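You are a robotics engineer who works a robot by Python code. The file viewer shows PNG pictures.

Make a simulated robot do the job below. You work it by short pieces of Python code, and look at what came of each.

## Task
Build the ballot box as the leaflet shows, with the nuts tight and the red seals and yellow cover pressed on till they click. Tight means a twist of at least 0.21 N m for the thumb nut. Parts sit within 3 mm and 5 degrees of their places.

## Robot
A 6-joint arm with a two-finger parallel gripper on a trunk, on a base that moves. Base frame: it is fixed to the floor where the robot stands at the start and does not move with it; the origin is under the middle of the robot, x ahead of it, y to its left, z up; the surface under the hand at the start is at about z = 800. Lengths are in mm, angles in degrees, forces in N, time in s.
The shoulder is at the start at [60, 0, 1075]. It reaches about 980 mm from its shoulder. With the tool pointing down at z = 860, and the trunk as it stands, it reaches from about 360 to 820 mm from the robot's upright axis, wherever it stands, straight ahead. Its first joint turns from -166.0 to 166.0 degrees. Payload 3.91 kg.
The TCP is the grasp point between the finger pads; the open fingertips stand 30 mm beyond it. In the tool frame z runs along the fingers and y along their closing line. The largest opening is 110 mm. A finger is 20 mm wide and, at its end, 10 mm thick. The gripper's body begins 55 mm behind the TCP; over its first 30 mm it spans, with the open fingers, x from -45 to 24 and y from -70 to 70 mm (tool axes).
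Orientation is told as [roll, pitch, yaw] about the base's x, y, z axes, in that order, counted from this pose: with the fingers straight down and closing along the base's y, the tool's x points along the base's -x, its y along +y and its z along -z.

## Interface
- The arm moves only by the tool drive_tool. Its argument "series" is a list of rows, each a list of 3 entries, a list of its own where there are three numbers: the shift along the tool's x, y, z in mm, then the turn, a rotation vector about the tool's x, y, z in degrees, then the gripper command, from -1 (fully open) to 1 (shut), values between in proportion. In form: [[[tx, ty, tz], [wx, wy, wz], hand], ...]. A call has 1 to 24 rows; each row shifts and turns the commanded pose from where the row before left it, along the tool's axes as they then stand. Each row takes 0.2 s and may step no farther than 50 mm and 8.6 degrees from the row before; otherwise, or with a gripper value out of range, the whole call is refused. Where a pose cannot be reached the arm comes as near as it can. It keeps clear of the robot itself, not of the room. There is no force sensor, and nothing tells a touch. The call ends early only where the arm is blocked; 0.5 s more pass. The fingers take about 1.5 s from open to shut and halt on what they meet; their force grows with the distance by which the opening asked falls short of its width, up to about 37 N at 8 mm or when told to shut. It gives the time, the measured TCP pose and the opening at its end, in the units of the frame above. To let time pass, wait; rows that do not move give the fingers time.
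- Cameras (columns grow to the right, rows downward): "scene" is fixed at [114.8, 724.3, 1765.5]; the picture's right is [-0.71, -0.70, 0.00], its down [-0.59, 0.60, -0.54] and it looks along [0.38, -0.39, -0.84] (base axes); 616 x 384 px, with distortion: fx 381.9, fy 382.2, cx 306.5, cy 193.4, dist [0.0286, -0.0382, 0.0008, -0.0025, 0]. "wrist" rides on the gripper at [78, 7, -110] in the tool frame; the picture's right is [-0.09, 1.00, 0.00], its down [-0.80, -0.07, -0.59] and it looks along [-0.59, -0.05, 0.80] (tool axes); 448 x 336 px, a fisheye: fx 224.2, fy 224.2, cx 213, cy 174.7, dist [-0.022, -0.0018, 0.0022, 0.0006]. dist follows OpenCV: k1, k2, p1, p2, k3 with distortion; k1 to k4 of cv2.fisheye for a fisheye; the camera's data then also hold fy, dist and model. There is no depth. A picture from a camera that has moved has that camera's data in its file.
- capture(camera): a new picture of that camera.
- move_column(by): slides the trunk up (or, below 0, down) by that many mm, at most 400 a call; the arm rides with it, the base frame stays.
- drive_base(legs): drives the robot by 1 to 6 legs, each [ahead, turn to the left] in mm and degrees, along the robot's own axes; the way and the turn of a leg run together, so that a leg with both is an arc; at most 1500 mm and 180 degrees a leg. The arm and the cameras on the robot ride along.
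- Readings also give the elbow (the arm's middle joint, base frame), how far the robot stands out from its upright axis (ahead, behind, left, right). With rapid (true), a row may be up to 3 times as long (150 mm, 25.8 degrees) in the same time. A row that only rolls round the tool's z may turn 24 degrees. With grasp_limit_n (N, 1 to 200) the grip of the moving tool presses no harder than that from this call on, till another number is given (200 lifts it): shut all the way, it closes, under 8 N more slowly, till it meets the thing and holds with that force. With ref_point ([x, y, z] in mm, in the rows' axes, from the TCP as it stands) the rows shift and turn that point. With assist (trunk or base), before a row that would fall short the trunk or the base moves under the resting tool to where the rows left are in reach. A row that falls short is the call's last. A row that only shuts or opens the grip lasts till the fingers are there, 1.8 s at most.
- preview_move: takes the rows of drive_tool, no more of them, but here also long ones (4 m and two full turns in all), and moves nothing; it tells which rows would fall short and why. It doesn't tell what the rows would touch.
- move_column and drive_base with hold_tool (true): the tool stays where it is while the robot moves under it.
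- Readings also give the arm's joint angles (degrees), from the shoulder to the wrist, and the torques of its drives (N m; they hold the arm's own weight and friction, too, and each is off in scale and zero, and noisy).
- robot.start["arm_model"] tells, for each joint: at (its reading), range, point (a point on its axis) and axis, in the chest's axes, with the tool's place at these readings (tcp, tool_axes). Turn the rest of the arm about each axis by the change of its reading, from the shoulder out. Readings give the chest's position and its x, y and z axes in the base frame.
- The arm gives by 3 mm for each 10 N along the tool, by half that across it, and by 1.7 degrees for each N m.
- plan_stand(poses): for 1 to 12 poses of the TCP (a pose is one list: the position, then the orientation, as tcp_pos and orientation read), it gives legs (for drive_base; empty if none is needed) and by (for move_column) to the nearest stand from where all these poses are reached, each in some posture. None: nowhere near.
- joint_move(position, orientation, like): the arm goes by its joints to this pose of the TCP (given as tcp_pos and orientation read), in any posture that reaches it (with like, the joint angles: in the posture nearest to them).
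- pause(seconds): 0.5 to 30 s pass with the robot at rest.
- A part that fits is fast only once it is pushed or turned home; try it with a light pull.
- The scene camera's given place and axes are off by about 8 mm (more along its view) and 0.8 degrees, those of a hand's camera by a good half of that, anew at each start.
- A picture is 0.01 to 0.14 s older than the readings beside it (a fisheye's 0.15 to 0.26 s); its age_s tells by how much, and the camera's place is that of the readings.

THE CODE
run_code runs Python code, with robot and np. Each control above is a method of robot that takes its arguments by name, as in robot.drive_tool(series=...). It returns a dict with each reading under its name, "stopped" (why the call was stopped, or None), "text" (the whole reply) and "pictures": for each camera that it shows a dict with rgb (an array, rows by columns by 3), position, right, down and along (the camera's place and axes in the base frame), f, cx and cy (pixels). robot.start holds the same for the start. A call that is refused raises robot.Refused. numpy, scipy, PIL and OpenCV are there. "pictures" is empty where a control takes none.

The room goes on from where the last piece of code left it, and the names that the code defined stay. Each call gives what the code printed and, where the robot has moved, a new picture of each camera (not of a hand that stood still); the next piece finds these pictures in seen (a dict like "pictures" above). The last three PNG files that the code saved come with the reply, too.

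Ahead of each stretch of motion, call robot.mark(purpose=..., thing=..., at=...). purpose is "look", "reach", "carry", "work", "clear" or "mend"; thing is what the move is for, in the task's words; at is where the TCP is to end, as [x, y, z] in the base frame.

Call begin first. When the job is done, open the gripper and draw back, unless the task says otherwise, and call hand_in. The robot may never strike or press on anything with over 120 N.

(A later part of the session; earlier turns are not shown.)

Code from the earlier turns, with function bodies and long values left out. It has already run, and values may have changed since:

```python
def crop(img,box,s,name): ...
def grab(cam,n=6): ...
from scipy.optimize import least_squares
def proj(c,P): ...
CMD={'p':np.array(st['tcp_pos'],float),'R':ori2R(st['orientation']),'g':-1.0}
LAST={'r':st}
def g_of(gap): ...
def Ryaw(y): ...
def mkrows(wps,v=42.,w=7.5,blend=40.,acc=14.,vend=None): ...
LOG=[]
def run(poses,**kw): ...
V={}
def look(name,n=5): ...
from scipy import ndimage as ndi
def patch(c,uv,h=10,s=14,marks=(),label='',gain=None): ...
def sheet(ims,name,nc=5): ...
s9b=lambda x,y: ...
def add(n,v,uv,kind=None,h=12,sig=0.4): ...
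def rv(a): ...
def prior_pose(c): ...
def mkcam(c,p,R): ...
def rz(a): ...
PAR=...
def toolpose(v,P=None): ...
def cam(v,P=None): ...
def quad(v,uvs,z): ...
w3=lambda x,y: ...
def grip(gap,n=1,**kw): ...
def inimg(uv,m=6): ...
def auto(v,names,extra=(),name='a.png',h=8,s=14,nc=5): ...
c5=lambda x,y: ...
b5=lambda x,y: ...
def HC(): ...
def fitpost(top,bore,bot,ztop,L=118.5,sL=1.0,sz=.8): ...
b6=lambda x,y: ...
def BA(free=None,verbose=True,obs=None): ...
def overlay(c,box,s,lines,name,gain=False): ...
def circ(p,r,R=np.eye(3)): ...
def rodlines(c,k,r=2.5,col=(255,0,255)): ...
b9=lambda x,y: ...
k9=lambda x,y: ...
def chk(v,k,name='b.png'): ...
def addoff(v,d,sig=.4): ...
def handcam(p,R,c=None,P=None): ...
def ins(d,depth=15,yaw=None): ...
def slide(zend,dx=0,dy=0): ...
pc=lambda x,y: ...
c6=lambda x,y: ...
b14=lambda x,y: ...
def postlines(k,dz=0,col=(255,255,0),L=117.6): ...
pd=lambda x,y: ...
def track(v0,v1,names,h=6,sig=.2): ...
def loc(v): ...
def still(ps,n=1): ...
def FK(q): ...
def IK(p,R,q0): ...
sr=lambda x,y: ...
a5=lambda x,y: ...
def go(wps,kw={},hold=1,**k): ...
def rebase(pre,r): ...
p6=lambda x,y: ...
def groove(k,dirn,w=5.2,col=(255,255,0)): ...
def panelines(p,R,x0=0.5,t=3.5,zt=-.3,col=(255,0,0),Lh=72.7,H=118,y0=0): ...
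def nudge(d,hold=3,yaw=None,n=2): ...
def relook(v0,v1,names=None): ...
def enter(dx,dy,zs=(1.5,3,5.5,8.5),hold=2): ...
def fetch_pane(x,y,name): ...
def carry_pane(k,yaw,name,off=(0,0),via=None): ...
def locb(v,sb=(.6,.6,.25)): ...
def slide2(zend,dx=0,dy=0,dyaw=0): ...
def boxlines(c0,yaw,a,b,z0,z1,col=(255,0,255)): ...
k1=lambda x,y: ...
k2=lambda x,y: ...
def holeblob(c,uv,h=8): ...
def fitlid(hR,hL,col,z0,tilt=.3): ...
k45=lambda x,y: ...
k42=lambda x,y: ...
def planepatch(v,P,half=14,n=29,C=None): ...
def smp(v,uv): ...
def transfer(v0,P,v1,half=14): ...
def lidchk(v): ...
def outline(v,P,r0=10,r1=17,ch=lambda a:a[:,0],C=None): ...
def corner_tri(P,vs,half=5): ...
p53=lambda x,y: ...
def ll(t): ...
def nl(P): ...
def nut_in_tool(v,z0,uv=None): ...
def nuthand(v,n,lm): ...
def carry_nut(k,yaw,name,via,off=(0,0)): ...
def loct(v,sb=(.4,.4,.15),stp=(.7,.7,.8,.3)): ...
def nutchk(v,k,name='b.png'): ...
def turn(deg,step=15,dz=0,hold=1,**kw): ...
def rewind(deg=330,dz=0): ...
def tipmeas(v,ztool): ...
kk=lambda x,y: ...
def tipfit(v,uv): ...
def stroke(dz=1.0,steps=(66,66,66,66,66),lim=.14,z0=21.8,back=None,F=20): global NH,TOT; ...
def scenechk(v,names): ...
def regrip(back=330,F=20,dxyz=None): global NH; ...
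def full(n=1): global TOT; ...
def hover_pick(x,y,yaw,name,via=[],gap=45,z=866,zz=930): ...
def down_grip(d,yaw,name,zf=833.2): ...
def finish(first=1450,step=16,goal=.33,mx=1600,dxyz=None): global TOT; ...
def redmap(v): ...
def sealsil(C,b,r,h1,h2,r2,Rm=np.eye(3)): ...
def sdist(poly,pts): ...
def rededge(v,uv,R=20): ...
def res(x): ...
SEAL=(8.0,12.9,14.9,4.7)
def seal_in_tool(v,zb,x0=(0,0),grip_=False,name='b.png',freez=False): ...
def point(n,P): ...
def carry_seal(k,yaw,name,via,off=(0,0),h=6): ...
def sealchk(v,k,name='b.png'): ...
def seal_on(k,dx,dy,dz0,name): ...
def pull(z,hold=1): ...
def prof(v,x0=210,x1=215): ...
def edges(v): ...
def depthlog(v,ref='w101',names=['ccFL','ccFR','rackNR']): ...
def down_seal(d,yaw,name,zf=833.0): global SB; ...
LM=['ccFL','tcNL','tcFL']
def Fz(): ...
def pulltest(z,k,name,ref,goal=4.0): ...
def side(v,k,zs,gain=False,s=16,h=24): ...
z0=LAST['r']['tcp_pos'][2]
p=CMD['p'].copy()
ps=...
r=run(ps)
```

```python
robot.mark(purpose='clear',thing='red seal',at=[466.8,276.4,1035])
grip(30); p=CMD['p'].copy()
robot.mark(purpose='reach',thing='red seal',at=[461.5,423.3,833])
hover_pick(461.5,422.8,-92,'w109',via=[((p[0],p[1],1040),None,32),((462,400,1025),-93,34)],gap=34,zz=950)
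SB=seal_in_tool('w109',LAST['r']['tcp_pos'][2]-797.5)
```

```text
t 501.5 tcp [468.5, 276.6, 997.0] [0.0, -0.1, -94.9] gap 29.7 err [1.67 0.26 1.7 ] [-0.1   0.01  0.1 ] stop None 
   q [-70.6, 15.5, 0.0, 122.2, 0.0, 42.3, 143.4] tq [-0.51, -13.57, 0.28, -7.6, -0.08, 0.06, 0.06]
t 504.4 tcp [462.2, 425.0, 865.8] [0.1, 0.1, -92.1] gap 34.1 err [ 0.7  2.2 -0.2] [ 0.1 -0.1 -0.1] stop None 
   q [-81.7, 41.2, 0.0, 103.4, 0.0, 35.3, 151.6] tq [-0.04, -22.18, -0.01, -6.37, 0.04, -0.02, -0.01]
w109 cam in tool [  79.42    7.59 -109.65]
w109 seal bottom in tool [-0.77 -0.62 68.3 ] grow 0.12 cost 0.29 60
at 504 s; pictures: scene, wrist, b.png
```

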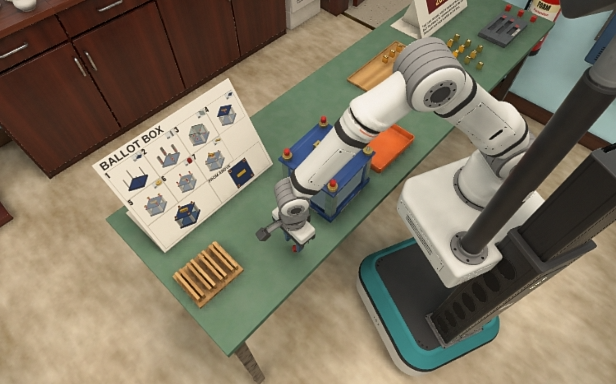

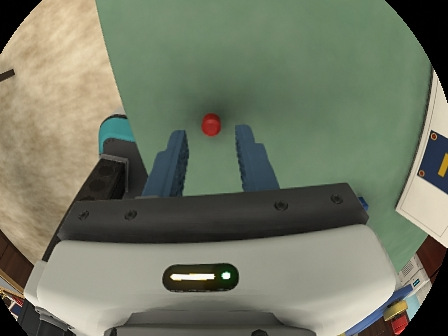

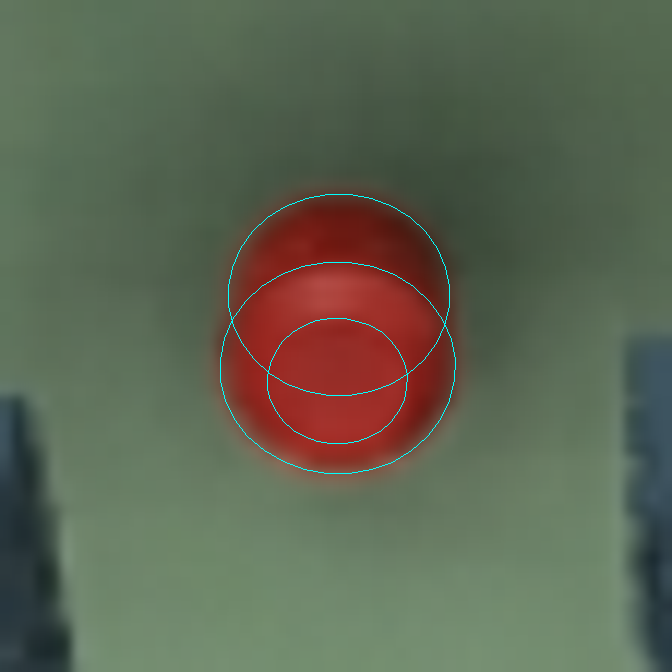

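```python
down_seal((-.6,-.5),-92,'w110',zf=832.5)
p=CMD['p'].copy(); zz=[LOG[-2][0]['tcp_pos'][2],LOG[-1][0]['tcp_pos'][2],p[2]+.5]; SB=seal_in_tool('w110',np.mean(zz)-797.5,grip_=True,name='c.png')
if abs(SB[0])<4 and 14<LAST['r']['finger_gap']<17:
    carry_seal('NR',-100,'w111',[((p[0],p[1],940),None),((468,350,1045),-94),((486,200,1047),-98)],off=(-.5,-.7))
    auto('w111',[],['NRnut','FRnut','tcFR','tcNR','ccFL','ccFR','ccNR','ccNL','leafBR','tcNL'])
```

```text
t 505.8 tcp [462.4, 423.1, 834.2] [0.0, 0.0, -92.1] gap 27.6 err [1.42 0.88 1.7 ] [ 0.   0.  -0.1] stop None 
   q [-81.6, 44.6, 0.0, 103.4, -0.1, 31.9, 151.6] tq [0.07, -21.9, -0.24, -6.51, -0.03, 0.02, 0.0]
t 506.6 tcp [462.5, 423.3, 834.0] [0.0, 0.0, -92.1] gap 14.8 err [1.52 1.08 1.5 ] [ 0.   0.  -0.1] stop None 
   q [-81.6, 44.7, 0.0, 103.4, -0.1, 31.9, 151.6] tq [-0.22, -22.04, -0.39, -6.17, 0.05, 0.05, 0.01]
w110 cam in tool [  78.4     6.83 -108.3 ]
w110 seal bottom in tool [ 0.79  0.03 36.5 ] grow -0.06 cost 0.77 31
w110 seal bottom in tool [ 0.94  0.04 36.23] grow -0.09 cost 0.77 31
T [ 479.24  115.76 1004.99]
t 511.0 tcp [477.9, 116.3, 1009.6] [-0.1, 0.0, -99.9] gap 14.8 err [-1.34  0.54 -1.39] [0.02 0.1  0.1 ] stop None 
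   q [-50.2, 3.2, 0.0, 136.4, 0.0, 40.5, 127.8] tq [-0.33, -8.8, -0.1, -7.54, -0.1, 0.15, 0.08]
w111 cam in tool [  78.01    8.22 -109.71]
at 511 s; pictures: scene, wrist, c.png, a.png
```

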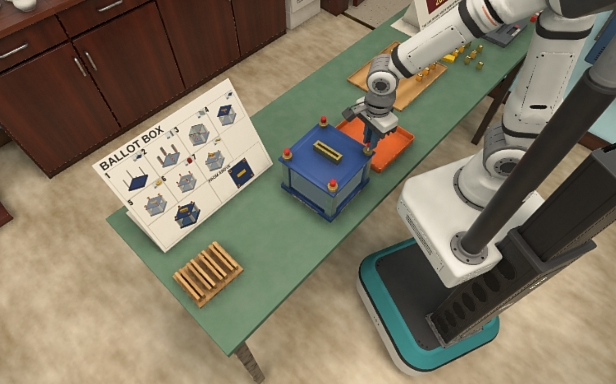

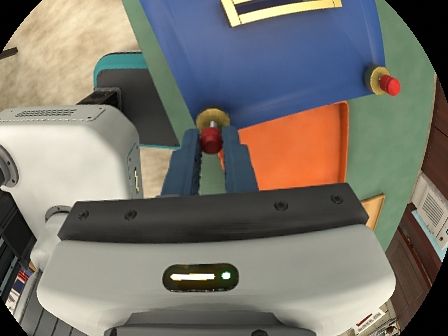

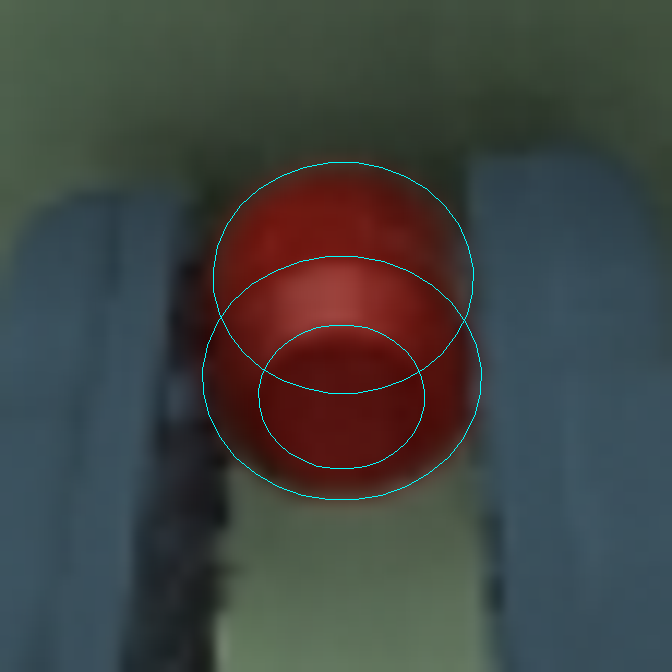

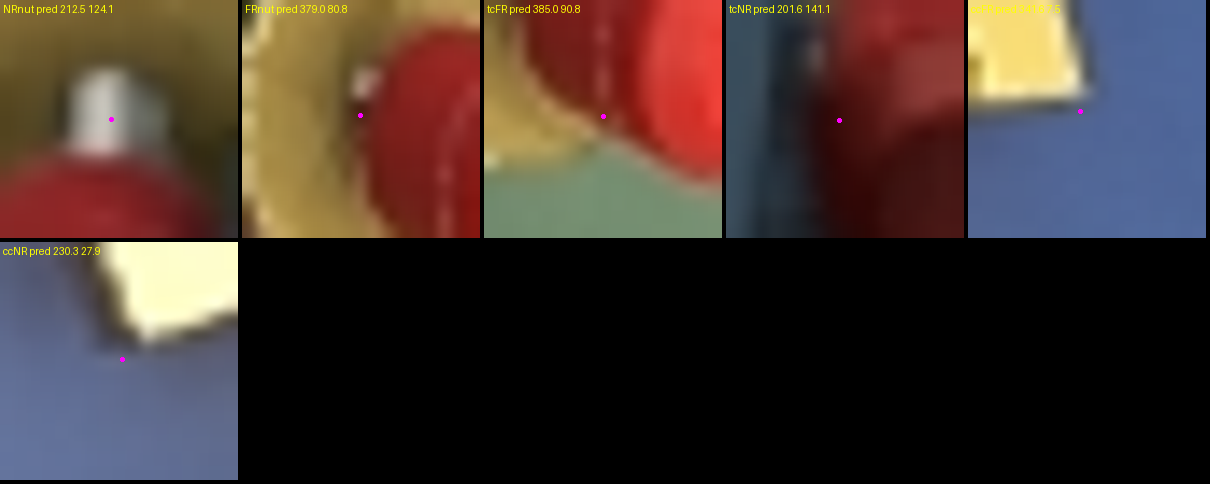

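```python
addoff('w111',{'NRnut':(.45,-.4),'ccFR':(.8,-.85),'ccNR':(1.2,-.85)},sig=.35)
loct('w111'); d=sealchk('w111','NR'); side('w111','FR',959.9).save('a.png')
```

```text
cost 65.0648440945863 546
v_w111 [-0.47 -0.32 -0.1   0.   -0.01 -0.03] +- [0.52 0.56 0.87 0.15 0.14 0.22]
base [553.31 203.48   4.57  79.94  79.99 813.45 968.75] +- [0.39 0.39 0.14 0.   0.   0.   0.  ]
top [554.18 203.77 940.27   4.82] +- [0.58 0.58 0.72 0.25]
{}
tool [ 478.23  115.74 1009.87] [ -0.09  -0.   -99.97] cmd [ 479.24  115.76 1010.99]
d [ 1.62  0.72 -4.89]
at 511 s; pictures: b.png, a.png
```

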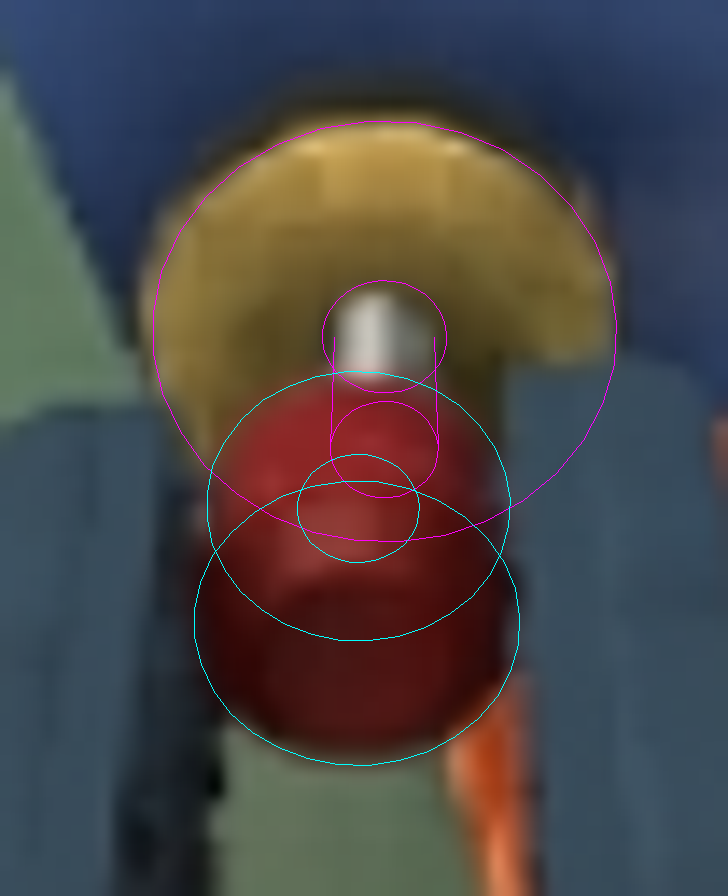

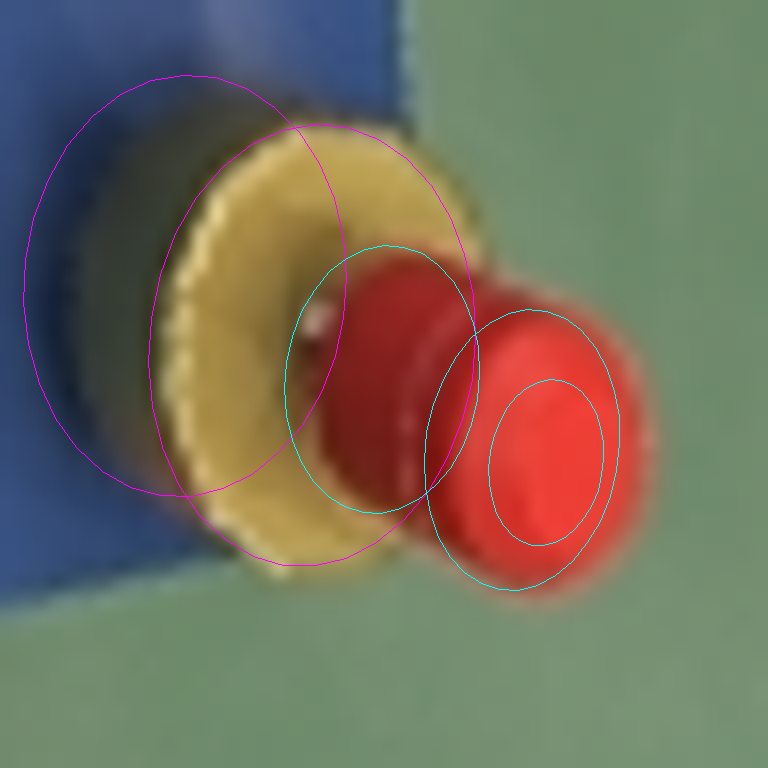

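```python
t0=-9.3; L=.33; LM=['ccFR','ccNR']
r=enter(1.3,.6,zs=(1.2,3,5.5,8,10),hold=2); depthlog('v0','w111',LM); d=sealchk('v0','NR')
```

```text
t 512.5 tcp [479.3, 117.6, 1001.9] [0.0, 0.0, -99.7] gap 14.8 err [-1.24  1.24  0.91] [0.  0.  0.3] stop None 
   q [-50.3, 4.5, 0.0, 136.7, 0.0, 38.9, 127.9] tq [0.25, -9.66, -0.06, -6.7, 0.03, 0.01, -0.03]
v0 cam in tool [  78.13    8.96 -108.6 ]
ccFR [-0.41 -0.4 ]; ccNR [-0.37  0.16]; 
   ==> cmd z 1001.0 F~ -1.1 vis [ 479.99  117.72 1001.33] [115.34 127.46 154.05] sep 38.71
d [-0.17 -1.27  3.65]
at 513 s; pictures: scene, wrist, b.png
```

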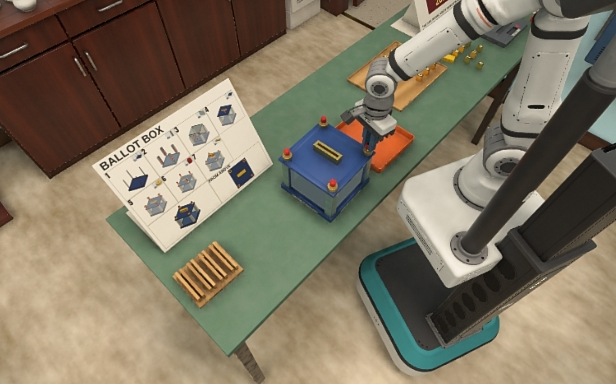

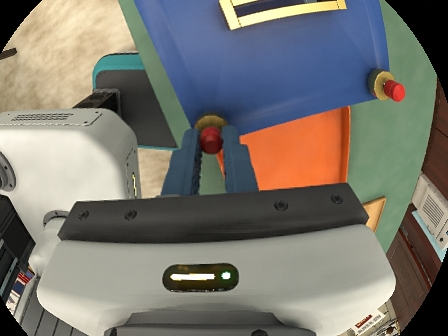

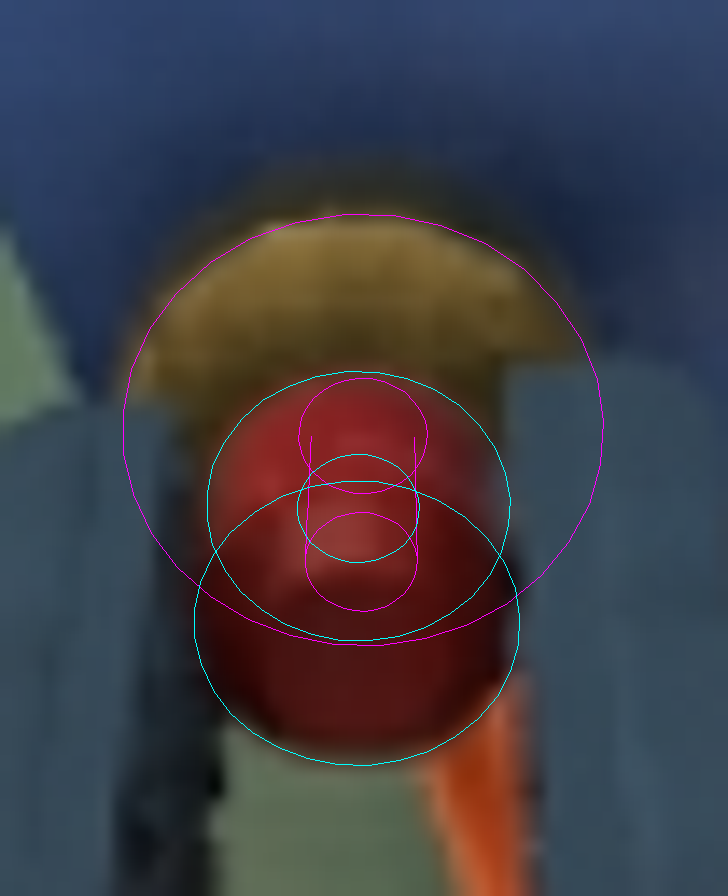

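```python
robot.mark(purpose='work',thing='red seal',at=[479.9,117,996.5])
r=nudge((0,0,-5.3),hold=1,n=3); depthlog('v1','v0',LM)
if r['tcp_pos'][2]<1000:
    r=nudge((0,0,-7),hold=1,n=3); depthlog('v2','v0',LM); f=Fz()
    pull(CMD['p'][2]+f/2.6-.3,1); f=Fz(); print('F',f)
    if f>-2.3: nudge((0,0,min(2.0,(3.3+f)/2.6)),hold=2,n=1)
    depthlog('v3','v0',LM)
```

```text
t 513.4 tcp [480.2, 117.1, 998.4] [0.0, 0.0, -99.7] gap 14.8 err [-0.34  0.74  2.71] [0.  0.  0.3] stop None 
   q [-50.3, 5.0, 0.0, 136.9, 0.0, 38.2, 127.9] tq [-0.14, -7.94, -0.13, -6.31, 0.04, -0.06, 0.02]
v1 cam in tool [  78.55    8.49 -108.7 ]
ccFR [ 0.67 -0.58]; ccNR [ 0.98 -0.32]; 
   ==> cmd z 995.7 F~ 4.1 vis [479.88 117.43 997.58] [116.43 127.36 154.15] sep 37.72
t 514.3 tcp [479.8, 117.8, 997.3] [0.1, 0.1, -99.8] gap 14.8 err [-0.74  1.44  8.61] [ 0.08 -0.12  0.2 ] stop None 
   q [-50.2, 5.2, 0.0, 137.0, 0.0, 37.8, 127.8] tq [-0.16, -3.58, -0.01, -2.39, 0.14, -0.41, -0.02]
v2 cam in tool [  78.08    8.76 -108.05]
ccFR [ 0.47 -1.35]; ccNR [ 0.87 -1.48]; 
   ==> cmd z 988.7 F~ 17.3 vis [479.57 117.01 996.48] [116.43 127.36 154.05] sep 37.63
t 515.6 tcp [479.9, 117.8, 997.3] [-0.1, 0.1, -99.8] gap 14.8 err [-0.64  1.44  2.25] [0.12 0.08 0.2 ] stop None 
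   q [-50.2, 5.0, 0.0, 137.0, 0.0, 38.1, 127.8] tq [-0.15, -8.51, -0.04, -6.42, 0.0, -0.19, 0.03]
F 2.3939393939393967
t 516.3 tcp [479.9, 117.8, 997.3] [-0.1, 0.1, -99.8] gap 14.8 err [-0.64  1.44  0.25] [0.12 0.08 0.2 ] stop None 
   q [-50.2, 5.0, 0.0, 137.0, 0.0, 38.1, 127.9] tq [-0.13, -9.31, -0.29, -7.07, 0.03, 0.1, -0.02]
v3 cam in tool [  78.15    8.77 -107.48]
ccFR [ 0.11 -1.42]; ccNR [ 0.84 -1.48]; 
   ==> cmd z 997.1 F~ -0.0 vis [479.71 116.98 996.63] [116.43 127.36 154.05] sep 37.63
at 516 s; pictures: scene, wrist
```

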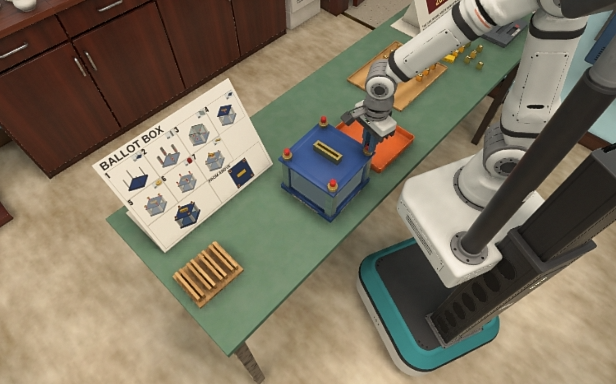

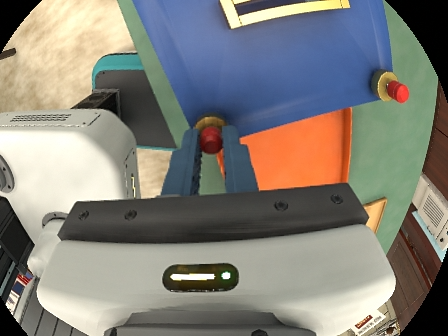

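```python
nudge((0,0,1.3),hold=2,n=1); depthlog('v4','v0',LM)
```

```text
t 517.0 tcp [479.9, 117.8, 997.3] [-0.1, 0.1, -99.8] gap 14.8 err [-0.64  1.44 -1.05] [0.12 0.08 0.2 ] stop None 
   q [-50.2, 5.0, 0.0, 137.0, 0.0, 38.1, 127.8] tq [0.0, -10.54, -0.32, -8.21, 0.04, 0.03, 0.02]
v4 cam in tool [  78.17    8.87 -107.38]
ccFR [ 0.08 -1.41]; ccNR [ 0.85 -1.47]; 
   ==> cmd z 998.4 F~ -3.8 vis [479.73 116.98 996.63] [116.43 127.36 154.15] sep 37.72
at 517 s; pictures: scene, wrist
```

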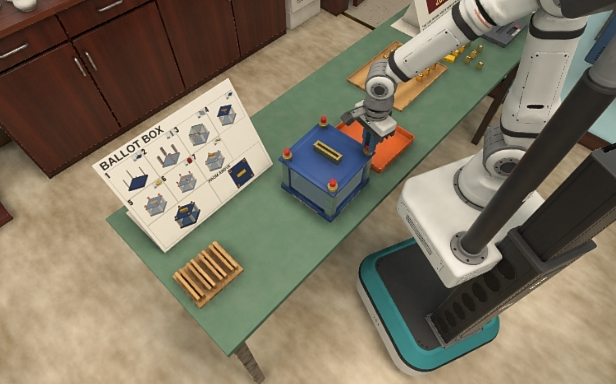

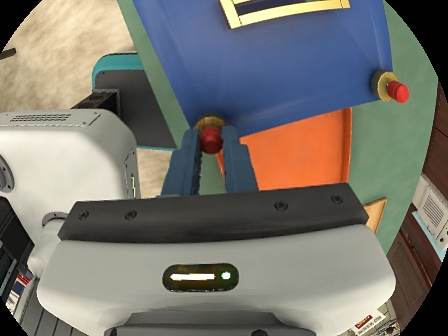

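```python
def nutfit(v,k):
    C=cam(v); P=point(k+'nut',PAR).copy(); A=np.radians(np.arange(0,360,5)); rr=np.arange(9.5,17.5,.1)
    for it in range(3):
        out=[];aa=[]
        for a in A:
            uv=proj(C,P+np.c_[rr*np.cos(a),rr*np.sin(a),0*rr]); g=smp(v,uv)
            if (g[:,0]-g[:,1]).max()>55: continue
            y=(g[:,0]+g[:,1])/2-g[:,2]; y=ndi.gaussian_filter1d(y,3); i=np.argmax(-np.gradient(y)); out.append(rr[i]); aa.append(a)
        out=np.array(out);aa=np.array(aa); s=least_squares(lambda x:np.r_[x[0]+x[1]*np.cos(aa)+x[2]*np.sin(aa)-out,(x[0]-13.4)*3],[13.4,0,0],loss='soft_l1',f_scale=.3); P=P+[s.x[1],s.x[2],0]
    return P,s.x[0]
def sealfit(v,k):
    P,rn=nutfit(v,k); C=cam(v); a=V[v]['fl']; f=(a[...,0]-a[...,1])/(a.sum(2)+30); q=P-C['position']; q[2]=0; q/=np.linalg.norm(q); n=np.array([-q[1],q[0],0])
    uv=proj(C,P+[0,0,14])[0]; rr=np.arange(0,20,.1); e=[]
    for t in np.radians(np.arange(0,360,5)):
        g=ndi.map_coordinates(f,[uv[1]+rr*np.sin(t),uv[0]+rr*np.cos(t)],order=1); i=np.argmax(g<.17)
        lo=g[min(i+20,len(g)-1)]; hi=g[max(i-20,0)]; j=max(i-20,0)+np.argmax(g[max(i-20,0):]<(lo+hi)/2); e.append(uv+rr[j]*np.array([np.cos(t),np.sin(t)]))
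    e=np.array(e); s=least_squares(lambda x:sdist(sealsil(C,P+n*x[1]+[0,0,x[0]],*SEAL),e)-x[2],[6.3,0,0],loss='soft_l1',f_scale=.3)
    el=np.degrees(np.arctan2(C['position'][2]-P[2],np.linalg.norm((C['position']-P)[:2])))
    print(v,k,'gap %.2f lateral %.2f grow %.2f rn %.2f cost %.1f az %.0f el %.0f'%(*s.x,rn,s.cost,np.degrees(np.arctan2(q[1],q[0])),el)); return s.x[0]
for v in ['w98','w100','w101','w103','w105','q3','r3','w111','v0','v2','v4']: sealfit(v,'FR')
for v in ['w108','s0','s2','s3','s9','t1','t4','u0','u4']: sealfit(v,'FL')
```

```text
w98 FR gap 7.32 lateral 0.12 grow -0.25 rn 13.82 cost 1.8 az -62 el 43
w100 FR gap 7.37 lateral 0.10 grow -0.24 rn 13.78 cost 2.0 az -62 el 42
w101 FR gap 7.32 lateral -0.04 grow -0.23 rn 13.77 cost 2.4 az -62 el 40
w103 FR gap 7.40 lateral 0.01 grow -0.25 rn 13.66 cost 2.3 az -62 el 42
w105 FR gap 7.21 lateral -0.00 grow -0.24 rn 13.75 cost 2.2 az -62 el 42
q3 FR gap 7.41 lateral -0.04 grow -0.21 rn 13.89 cost 2.9 az -62 el 39
r3 FR gap 7.32 lateral 0.04 grow -0.27 rn 13.78 cost 2.7 az -62 el 39
w111 FR gap 7.26 lateral 0.22 grow -0.14 rn 13.85 cost 1.0 az -22 el 48
v0 FR gap 7.30 lateral 0.18 grow -0.13 rn 13.90 cost 1.8 az -23 el 46
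v2 FR gap 7.33 lateral 0.13 grow -0.14 rn 13.89 cost 2.1 az -23 el 46
v4 FR gap 7.38 lateral 0.13 grow -0.13 rn 13.86 cost 1.6 az -23 el 46
w108 FL gap 6.09 lateral 0.01 grow -0.20 rn 13.77 cost 1.3 az -23 el 47
s0 FL gap 6.10 lateral 0.06 grow -0.23 rn 13.80 cost 1.7 az -23 el 46
s2 FL gap 6.05 lateral 0.07 grow -0.21 rn 13.80 cost 2.3 az -23 el 44
s3 FL gap 6.05 lateral 0.10 grow -0.20 rn 13.76 cost 1.9 az -23 el 44
s9 FL gap 6.19 lateral 0.11 grow -0.18 rn 13.81 cost 0.9 az -23 el 48
t1 FL gap 6.18 lateral -0.01 grow -0.21 rn 13.76 cost 1.4 az -23 el 46
t4 FL gap 6.03 lateral 0.03 grow -0.20 rn 13.79 cost 1.6 az -22 el 46
u0 FL gap 6.11 lateral 0.05 grow -0.22 rn 13.81 cost 2.5 az -23 el 44
u4 FL gap 6.12 lateral 0.06 grow -0.22 rn 13.82 cost 2.3 az -23 el 44
at 517 s; pictures: none, as the robot has not moved
```

```python
def release(dz,gap=30):
    p=CMD['p']+[0,0,dz]; return run([(p,CMD['R'],CMD['g']),(p,CMD['R'],CMD['g']),(p,CMD['R'],g_of(gap))])
robot.mark(purpose='clear',thing='red seal',at=[480.5,116.4,1025])
release(-2.2); p=CMD['p'].copy()
robot.mark(purpose='mend',thing='red seal',at=[639.6,130.2,996])
ps=mkrows([((p[0],p[1],1035),None,30),((639.6,130.2,1040),-40,30),((639.6,130.2,1022),-40,30)],blend=18,acc=11)
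ps+=[(np.array([639.6,130.2,z]),Ryaw(-40),g_of(30)) for z in (1018,1016,1016,1016)]
run(ps); c=look('x0',4); c['vs']=np.array([1.5,1.5,1.5,.15,.15,.3]); track('w91','x0',['ccFL','ccFR','leafBR']); loc('x0'); print(toolpose('x0')[0])
sealfit('x0','NR'); b=seal_in_tool('x0',toolpose('x0')[0][2]-961.2); print(toolpose('x0')[1].T@(point('FRtop',PAR)-toolpose('x0')[0]))
```

```text
t 518.2 tcp [479.4, 116.9, 994.7] [-0.1, 0.1, -99.8] gap 29.6 err [-1.14  0.54 -1.45] [0.12 0.08 0.2 ] stop None 
   q [-50.2, 5.1, 0.0, 137.2, 0.0, 37.8, 127.8] tq [0.05, -10.38, 0.02, -6.62, 0.02, -0.05, -0.02]
t 521.7 tcp [641.0, 129.6, 1017.3] [0.3, 0.3, -40.0] gap 29.6 err [ 1.4 -0.6  1.3] [ 0.42  0.04 -0.  ] stop None 
   q [-42.5, 20.7, 0.0, 110.1, 0.4, 49.0, 60.0] tq [-0.5, -16.53, -0.3, -8.51, -0.01, 0.06, 0.04]
x0 cam in tool [  78.36    7.24 -109.65]
ccFL [ 0.26 -0.44]; ccFR [ 0.32 -0.53]; leafBR [ 0.04 -0.24]; 
cost 68.78687182931654 583
v_x0 [ 0.69 -0.05 -0.46  0.01  0.08 -0.05] +- [0.25 0.26 0.96 0.12 0.11 0.17]
{}
[ 641.23  129.85 1016.33]
x0 NR gap 5.79 lateral -0.09 grow -0.29 rn 13.61 cost 1.1 az -149 el 54
x0 seal bottom in tool [ 6.67  0.12 55.13] grow 4.87 cost 21.41 60
[ 1.39 -1.13 47.58]
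at 522 s; pictures: scene, wrist, b.png
```

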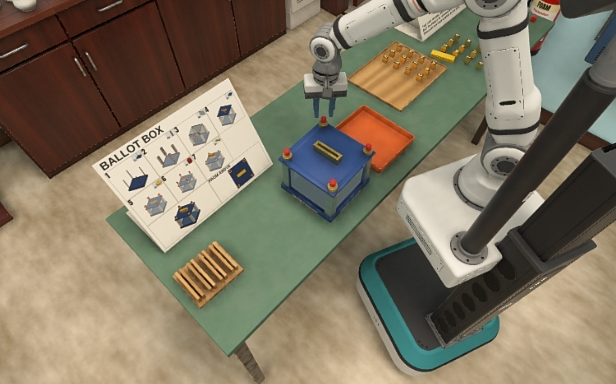

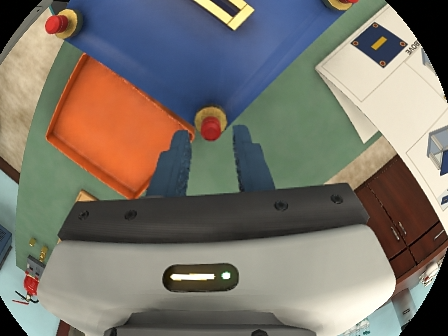

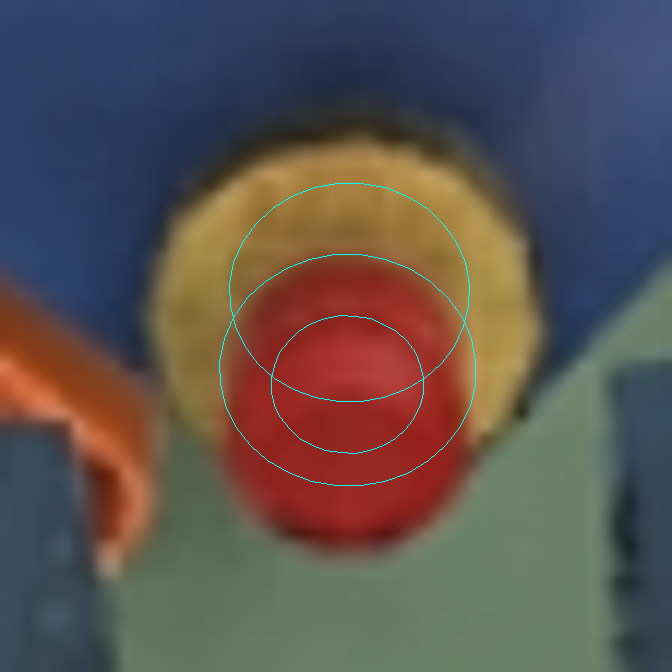

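```python
t0=-17.0; L=.48; LM=['ccFL','ccFR','leafBR']
p=CMD['p']+[-.8,0,0]; ps=[(np.array([p[0],p[1],z]),CMD['R'],g_of(g)) for z,g in ((1010,30),(1002,28),(996.5,26),(995,26))]
run(ps); grip(0); depthlog('x1','w94',LM)
ps=[(np.array([p[0],p[1],z]),CMD['R'],CMD['g']) for z in (998,1004,1011,1016,1016,1012,1007,1003.5,1000.5,997.5,995,993.5,993.5)]
r=run(ps); depthlog('x2','w94',LM)
if r['tcp_pos'][2]<998.5:
    r=nudge((0,0,-7.5),hold=1,n=3); depthlog('x3','w94',LM)
```

```text
t 522.9 tcp [639.9, 130.1, 994.9] [0.3, 0.3, -40.0] gap 25.9 err [ 1.1 -0.1 -0.1] [ 0.42  0.04 -0.  ] stop None 
   q [-42.5, 22.4, 0.0, 111.5, 0.5, 45.9, 60.0] tq [0.06, -16.66, -0.35, -7.7, 0.04, 0.04, 0.02]
t 523.4 tcp [639.9, 130.1, 994.7] [0.3, 0.3, -40.0] gap 15.3 err [ 1.1 -0.1 -0.3] [ 0.42  0.04 -0.  ] stop None 
   q [-42.5, 22.5, 0.0, 111.5, 0.5, 45.9, 60.0] tq [-0.09, -16.58, -0.16, -7.75, 0.04, 0.04, 0.05]
x1 cam in tool [  78.43    7.17 -109.35]
ccFL [ 0.87 -0.65]; ccFR [ 1.03 -0.73]; leafBR [ 0.23 -0.74]; 
   ==> cmd z 995.0 F~ 0.9 vis [640.09 129.75 994.63] [116.72 128.93 155.53] sep 38.81
t 526.1 tcp [639.4, 129.9, 994.6] [0.3, 0.3, -40.0] gap 15.2 err [ 0.6 -0.3  1.1] [ 0.42  0.04 -0.  ] stop None 
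   q [-42.5, 22.4, 0.0, 111.6, 0.4, 45.8, 60.0] tq [-0.54, -16.69, -0.18, -7.06, 0.01, 0.23, 0.03]
x2 cam in tool [  77.42    7.37 -110.16]
ccFL [1.32 0.32]; ccFR [1.51 0.08]; leafBR [ 0.12 -0.34]; 
   ==> cmd z 993.5 F~ 0.6 vis [639.66 129.45 995.43] [116.62 128.74 155.43] sep 38.81
t 527.0 tcp [639.1, 130.7, 994.8] [0.3, 0.0, -40.0] gap 15.2 err [0.3 0.5 8.8] [ 0.23 -0.19  0.  ] stop None 
   q [-42.6, 22.7, 0.0, 111.5, 0.2, 45.5, 60.1] tq [0.35, -9.29, -0.27, -1.88, -0.07, 0.37, 0.01]
x3 cam in tool [  76.      7.29 -109.56]
ccFL [ 1.97 -0.33]; ccFR [ 1.95 -0.3 ]; leafBR [ 0.7  -0.15]; 
   ==> cmd z 986.0 F~ 16.1 vis [640.06 129.66 994.07] [117.71 128.74 155.63] sep 37.92
at 527 s; pictures: scene, wrist
```

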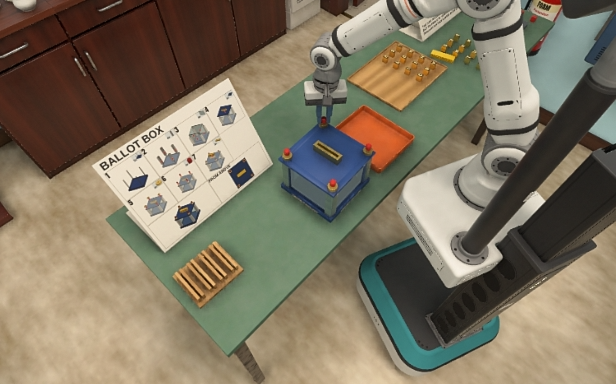

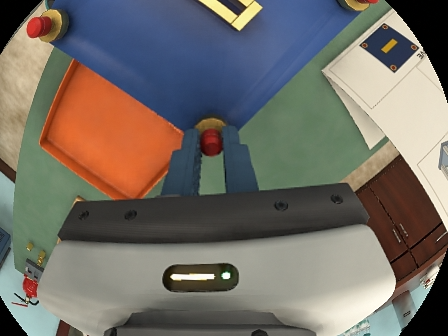

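```python
def shift(v0,v1,box,mask=None):
    yy,xx=np.mgrid[box[1]:box[3]:.5,box[0]:box[2]:.5]; uv=np.c_[xx.ravel(),yy.ravel()]
    f=lambda a:np.c_[(a[:,0]-a[:,2])/(a.sum(1)+30),(a[:,0]-a[:,1])/(a.sum(1)+30)]
    T=f(smp(v0,uv)); s=least_squares(lambda x:(f(smp(v1,uv+x))-T).ravel(),[0.01,0.01],diff_step=None,jac='3-point',loss='soft_l1',f_scale=.03); return s.x
for v in ['w92','w93','w94','w95','x1','x2','x3']:
    a=shift('w94',v,(196,110,230,124)); b=shift('w94',v,(204,147,220,160)); print(v,'nut',a,'seal',b,'rel mm',((b-a)[1]/.68).round(2))
```

```text
w92 nut [ 0.34 -3.39] seal [-0.02 -0.04] rel mm 4.92
w93 nut [ 0.32 -0.28] seal [-0.03 -0.  ] rel mm 0.41
w94 nut [-0. -0.] seal [-0.  0.] rel mm 0.0
w95 nut [-0.13  0.07] seal [ 0.01 -0.16] rel mm -0.33
x1 nut [-0.16 -0.66] seal [0.24 0.22] rel mm 1.3
x2 nut [ 0.48 -0.61] seal [-0.23  0.51] rel mm 1.64
x3 nut [-0.09 -0.06] seal [-0.36  0.5 ] rel mm 0.82
at 527 s; pictures: none, as the robot has not moved
```

```python
def rel(v):
    a=shift('w94',v,(196,110,230,124)); b=shift('w94',v,(204,147,220,160)); print(v,'nut',a,'seal',b,'rel mm',((b-a)[1]/.68).round(2))
r=nudge((0,0,-2.8),hold=1,n=2); depthlog('x4','w94',LM); rel('x4'); f=Fz()
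pull(CMD['p'][2]+f/2.25-.3,1); f=Fz(); print('F',f)
if f>-2.3: nudge((0,0,min(2.0,(3.3+f)/2.25)),hold=2,n=1)
depthlog('x5','w94',LM); rel('x5')
```

```text
t 527.7 tcp [639.0, 130.8, 994.8] [0.3, -0.3, -39.9] gap 15.2 err [ 0.2  0.6 11.6] [ 0.04 -0.42  0.1 ] stop None 
   q [-42.7, 22.8, 0.0, 111.4, -0.1, 45.6, 60.4] tq [-1.47, -4.63, -0.24, -0.19, 0.42, -0.21, 0.01]
x4 cam in tool [  76.52    7.03 -109.67]
ccFL [ 1.06 -1.1 ]; ccFR [ 1.1  -1.12]; leafBR [ 0.29 -0.44]; 
   ==> cmd z 983.2 F~ 25.8 vis [640.14 129.8  994.21] [117.71 129.13 156.02] sep 38.32
x4 nut [-0.17 -0.03] seal [-0.19  0.32] rel mm 0.51
t 529.0 tcp [639.1, 130.9, 994.8] [0.2, -0.3, -39.9] gap 15.2 err [0.3  0.7  0.45] [-0.04 -0.36  0.1 ] stop None 
   q [-42.8, 22.4, 0.0, 111.7, -0.1, 45.6, 60.5] tq [-1.94, -17.27, 0.12, -6.54, 0.57, 1.01, 0.05]
F -0.5624999999999991
t 529.7 tcp [639.1, 130.9, 994.8] [0.2, -0.3, -39.9] gap 15.2 err [ 0.3   0.7  -0.77] [-0.04 -0.36  0.1 ] stop None 
   q [-42.8, 22.4, 0.0, 111.7, -0.1, 45.6, 60.5] tq [-1.73, -18.26, -0.08, -6.89, 0.62, 1.08, 0.05]
x5 cam in tool [  76.5     6.98 -109.78]
ccFL [ 1.21 -1.09]; ccFR [ 1.25 -1.11]; leafBR [ 0.7  -0.39]; 
   ==> cmd z 995.6 F~ -2.6 vis [640.12 129.84 994.09] [117.71 129.23 155.82] sep 38.12
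x5 nut [ 0.   -0.13] seal [-0.22  0.53] rel mm 0.97
at 530 s; pictures: scene, wrist
```

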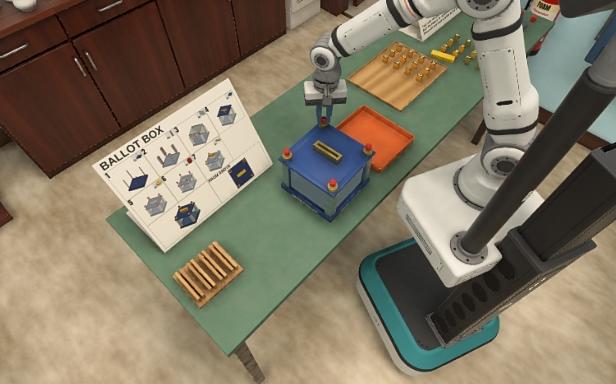

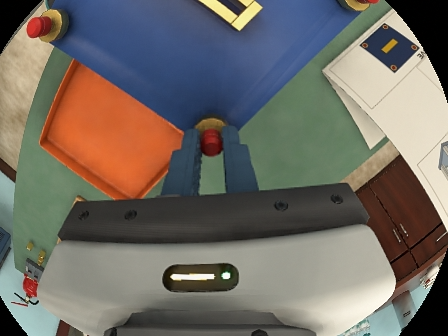

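```python
robot.mark(purpose='clear',thing='red seal',at=[639.2,130.2,1016])
release(-2.0); p=CMD['p']+[.4,0,0]
run([(np.array([p[0],p[1],z]),CMD['R'],g_of(30)) for z in (998,1006,1013,1016,1016,1016)])
c=look('x6',4); c['vs']=np.array([1.5,1.5,1.5,.15,.15,.3]); track('x0','x6',LM); loc('x6')
for v in ('x0','x6'): sealfit(v,'FR'); sealfit(v,'NR')
sheet([patch(V[u],(212,126),24,12,label=u) for u in ('x0','x6')],'b.png',2)
```

```text
t 530.8 tcp [637.8, 129.9, 993.1] [0.2, -0.2, -39.9] gap 29.9 err [-1.   -0.3  -0.47] [ 0.02 -0.28  0.1 ] stop None 
   q [-42.8, 22.4, 0.0, 111.9, 0.0, 45.5, 60.4] tq [-0.1, -16.08, -0.01, -8.12, 0.01, 0.15, 0.01]
t 532.1 tcp [639.8, 130.4, 1015.9] [0.2, -0.2, -39.9] gap 29.9 err [ 0.6  0.2 -0.1] [ 0.02 -0.28  0.1 ] stop None 
   q [-42.7, 20.7, 0.0, 110.4, 0.0, 48.6, 60.4] tq [-0.31, -16.4, -0.06, -7.83, -0.03, 0.01, 0.0]
x6 cam in tool [  76.78    7.56 -110.34]
ccFL [-0.47 -1.  ]; ccFR [-0.76 -0.95]; leafBR [-0.08 -0.56]; 
cost 71.006643143134 619
v_x6 [ 0.76 -0.17 -0.49 -0.01  0.   -0.07] +- [0.24 0.25 0.94 0.12 0.11 0.17]
{}
x0 FR gap 6.92 lateral 0.16 grow -0.40 rn 13.60 cost 0.5 az -47 el 67
x0 NR gap 5.79 lateral -0.09 grow -0.29 rn 13.61 cost 1.1 az -149 el 54
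x6 FR gap 5.99 lateral 0.01 grow -0.43 rn 13.56 cost 0.8 az -47 el 67
x6 NR gap 5.80 lateral -0.01 grow -0.23 rn 13.62 cost 1.0 az -148 el 54
at 532 s; pictures: scene, wrist, b.png
```

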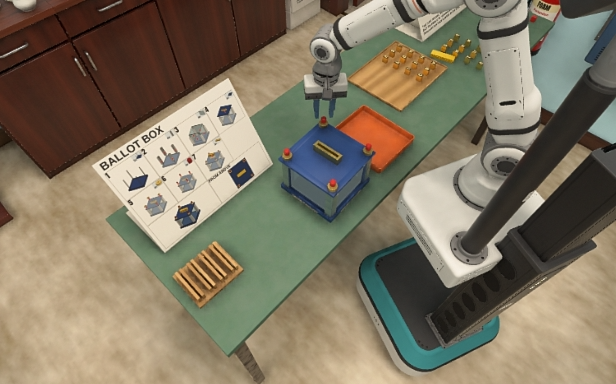

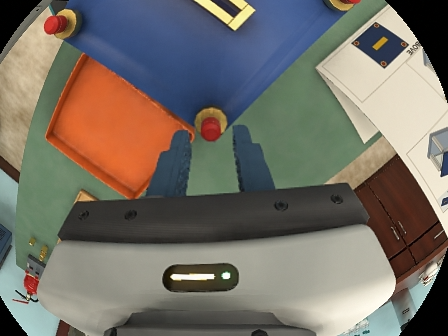

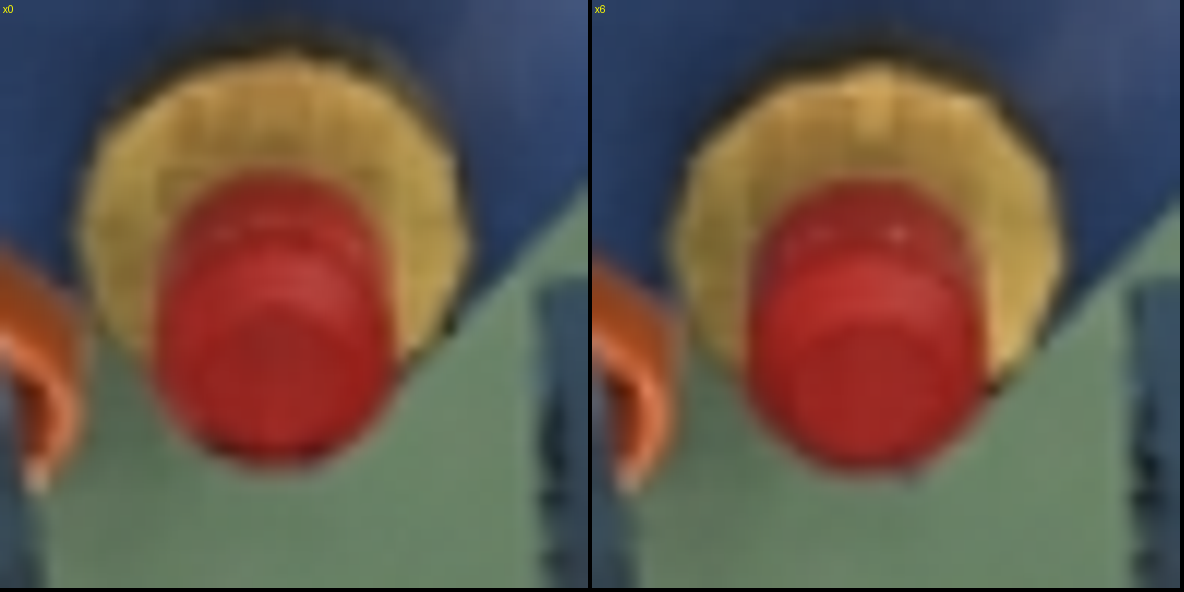

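```python
V['S9']=grab('scene',24)
ims=[]
for v in ('S7','S8','S9'):
    for k in ('NL','FL','NR','FR'):
        uv=proj(cam(v),point(k+'nut',PAR)+[0,0,6])[0]; ims.append(patch(V[v],uv,9,16,[proj(cam(v),point(k+'nut',PAR))[0],proj(cam(v),point(k+'nut',PAR)+[0,0,13.5])[0]],v+k))
sheet(ims,'a.png',4)
def redc(v,k):
    uv=proj(cam(v),point(k+'nut',PAR)+[0,0,13.5])[0]; x0,y0=uv.round().astype(int)-7; a=V[v]['fl'][y0:y0+15,x0:x0+15]
    f=(a[...,0]-a[...,1])/(a.sum(2)+30); w=np.clip((f-.08)/.25,0,1); lab,n=ndi.label(w>0); w=w*(lab==lab[7,7]); cy,cx=ndi.center_of_mass(w); up=proj(cam(v),point(k+'nut',PAR)+[0,0,14.5])[0]-uv
    d=np.array([cx+x0,cy+y0])-uv; print(v,k,d,'up/mm',up,'mm',(d@up/(up@up)).round(2),w.sum().round(1))
for k in ('NL','FL','FR'): redc('S9',k)
redc('S8','FR')
```

```text
S9 NL [0.15 0.34] up/mm [ 0.02 -0.22] mm -1.44 40.9
S9 FL [0.13 0.24] up/mm [-0.02 -0.24] mm -1.05 36.4
S9 FR [0.07 0.6 ] up/mm [ 0.01 -0.25] mm -2.41 29.8
S8 FR [0.05 0.05] up/mm [ 0.01 -0.25] mm -0.2 29.5
at 532 s; pictures: a.png
```

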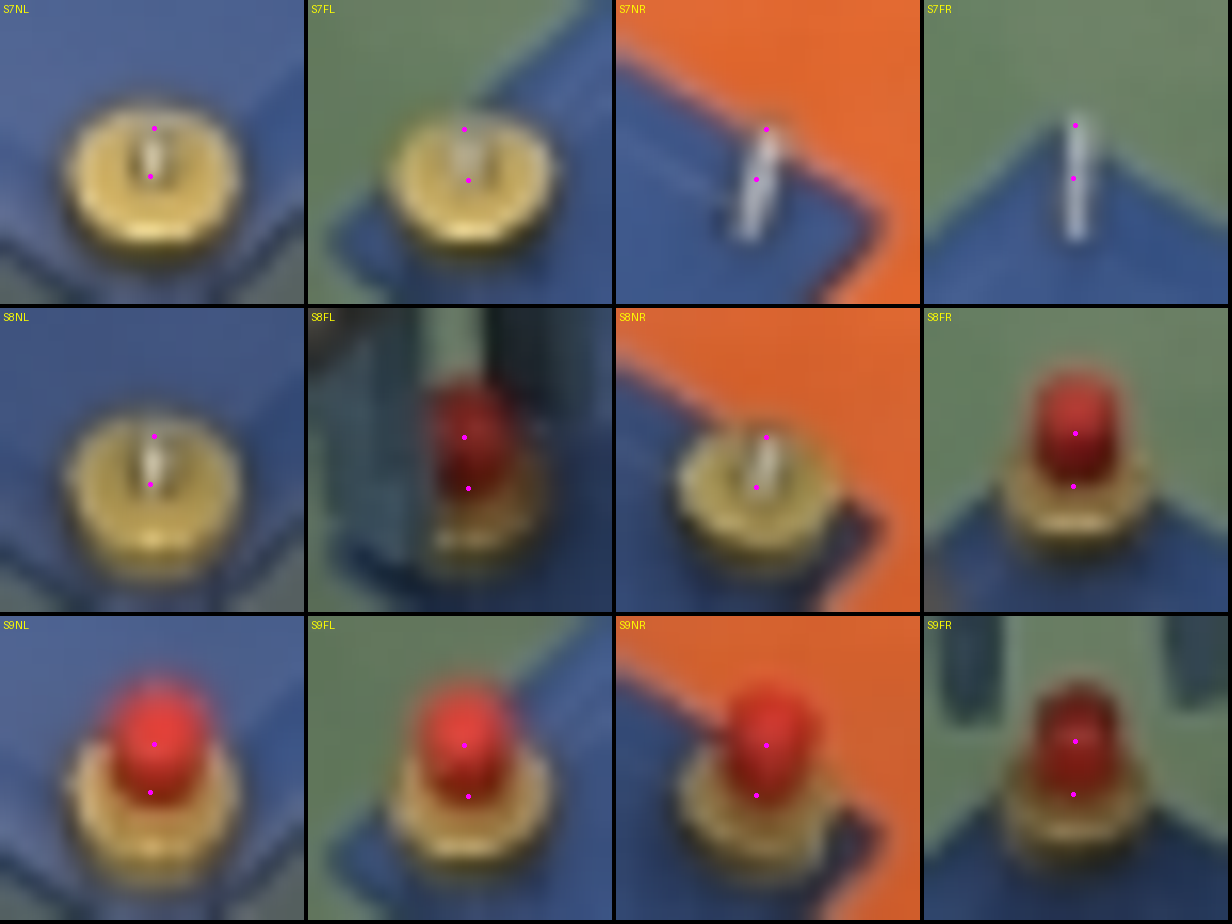

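```python
robot.mark(purpose='reach',thing='yellow cover',at=[643,-576,845])
p=CMD['p'].copy(); go([((p[0]-3,p[1]-5,1040),-28,34),((612,45,1075),30,45)],hold=2,blend=15)
c=look('x7',6); c['vs']=np.array([1.5,1.5,1.5,.15,.15,.3])
for k in ('NL','FL','NR','FR'):
    try: sealfit('x7',k)
    except Exception as e: print(k,e)
sheet([side('x7',k,959.9,s=14,h=18) for k in ('NL','FL','NR','FR')],'a.png',4)
```

```text
t 535.0 tcp [612.1, 45.3, 1075.1] [0.2, -0.3, 29.9] gap 43.8 err [0.1 0.3 0.1] [ 0.32 -0.16 -0.1 ] stop None 
   q [-33.2, 9.9, 0.0, 115.2, 0.2, 54.7, -19.0] tq [-0.17, -13.57, 0.06, -8.02, -0.1, 0.05, 0.13]
x7 cam in tool [  77.91    6.53 -110.69]
x7 NL gap 6.11 lateral 0.20 grow -0.18 rn 13.76 cost 2.4 az 106 el 40
x7 FL gap 7.91 lateral -2.49 grow -0.81 rn 10.86 cost 7.2 az 74 el 39
x7 NR gap 6.21 lateral 0.09 grow -0.18 rn 13.58 cost 0.8 az 121 el 63
x7 FR gap 9.29 lateral -0.71 grow -6.08 rn 14.04 cost 0.0 az 50 el 57
at 535 s; pictures: scene, wrist
```

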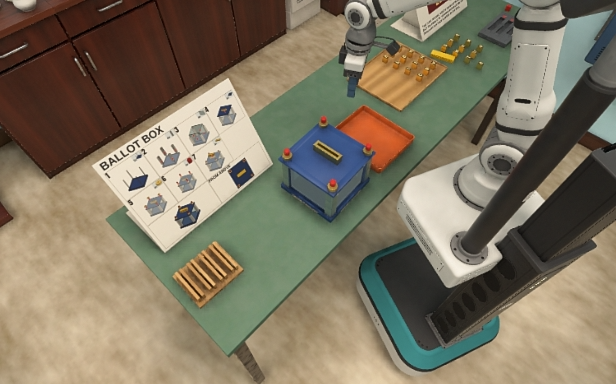

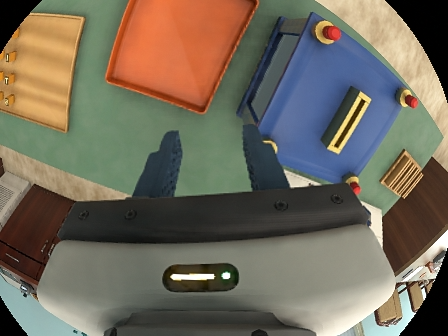

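```python
uv=proj(cam('S9'),[643,-576,822])[0]; patch(V['S9'],uv,30,12,[uv]).save('c.png')
ps=mkrows([((640,-430,1020),18,48),((643,-574,950),15,48),((643,-574,912),15,48)],blend=40)
ps+=[(np.array([643,-574,z]),Ryaw(15),g_of(48)) for z in (907,905,905,905)]
run(ps); c=look('y0',6); c['vs']=np.array([1.5,1.5,1.5,.15,.15,.3]); crop(V['y0']['rgb'],(112,20,312,200),6,'b.png')
```

```text
t 539.7 tcp [642.8, -573.2, 904.0] [0.1, 0.0, 14.9] gap 48.0 err [-0.2  0.8 -1. ] [ 0.1   0.03 -0.1 ] stop None 
   q [27.5, 58.1, 0.0, 60.6, 0.1, 61.4, -64.6] tq [-0.4, -27.9, -0.39, -8.66, -0.04, 0.05, 0.02]
y0 cam in tool [  76.3     5.49 -109.99]
at 540 s; pictures: scene, wrist, c.png, b.png
```

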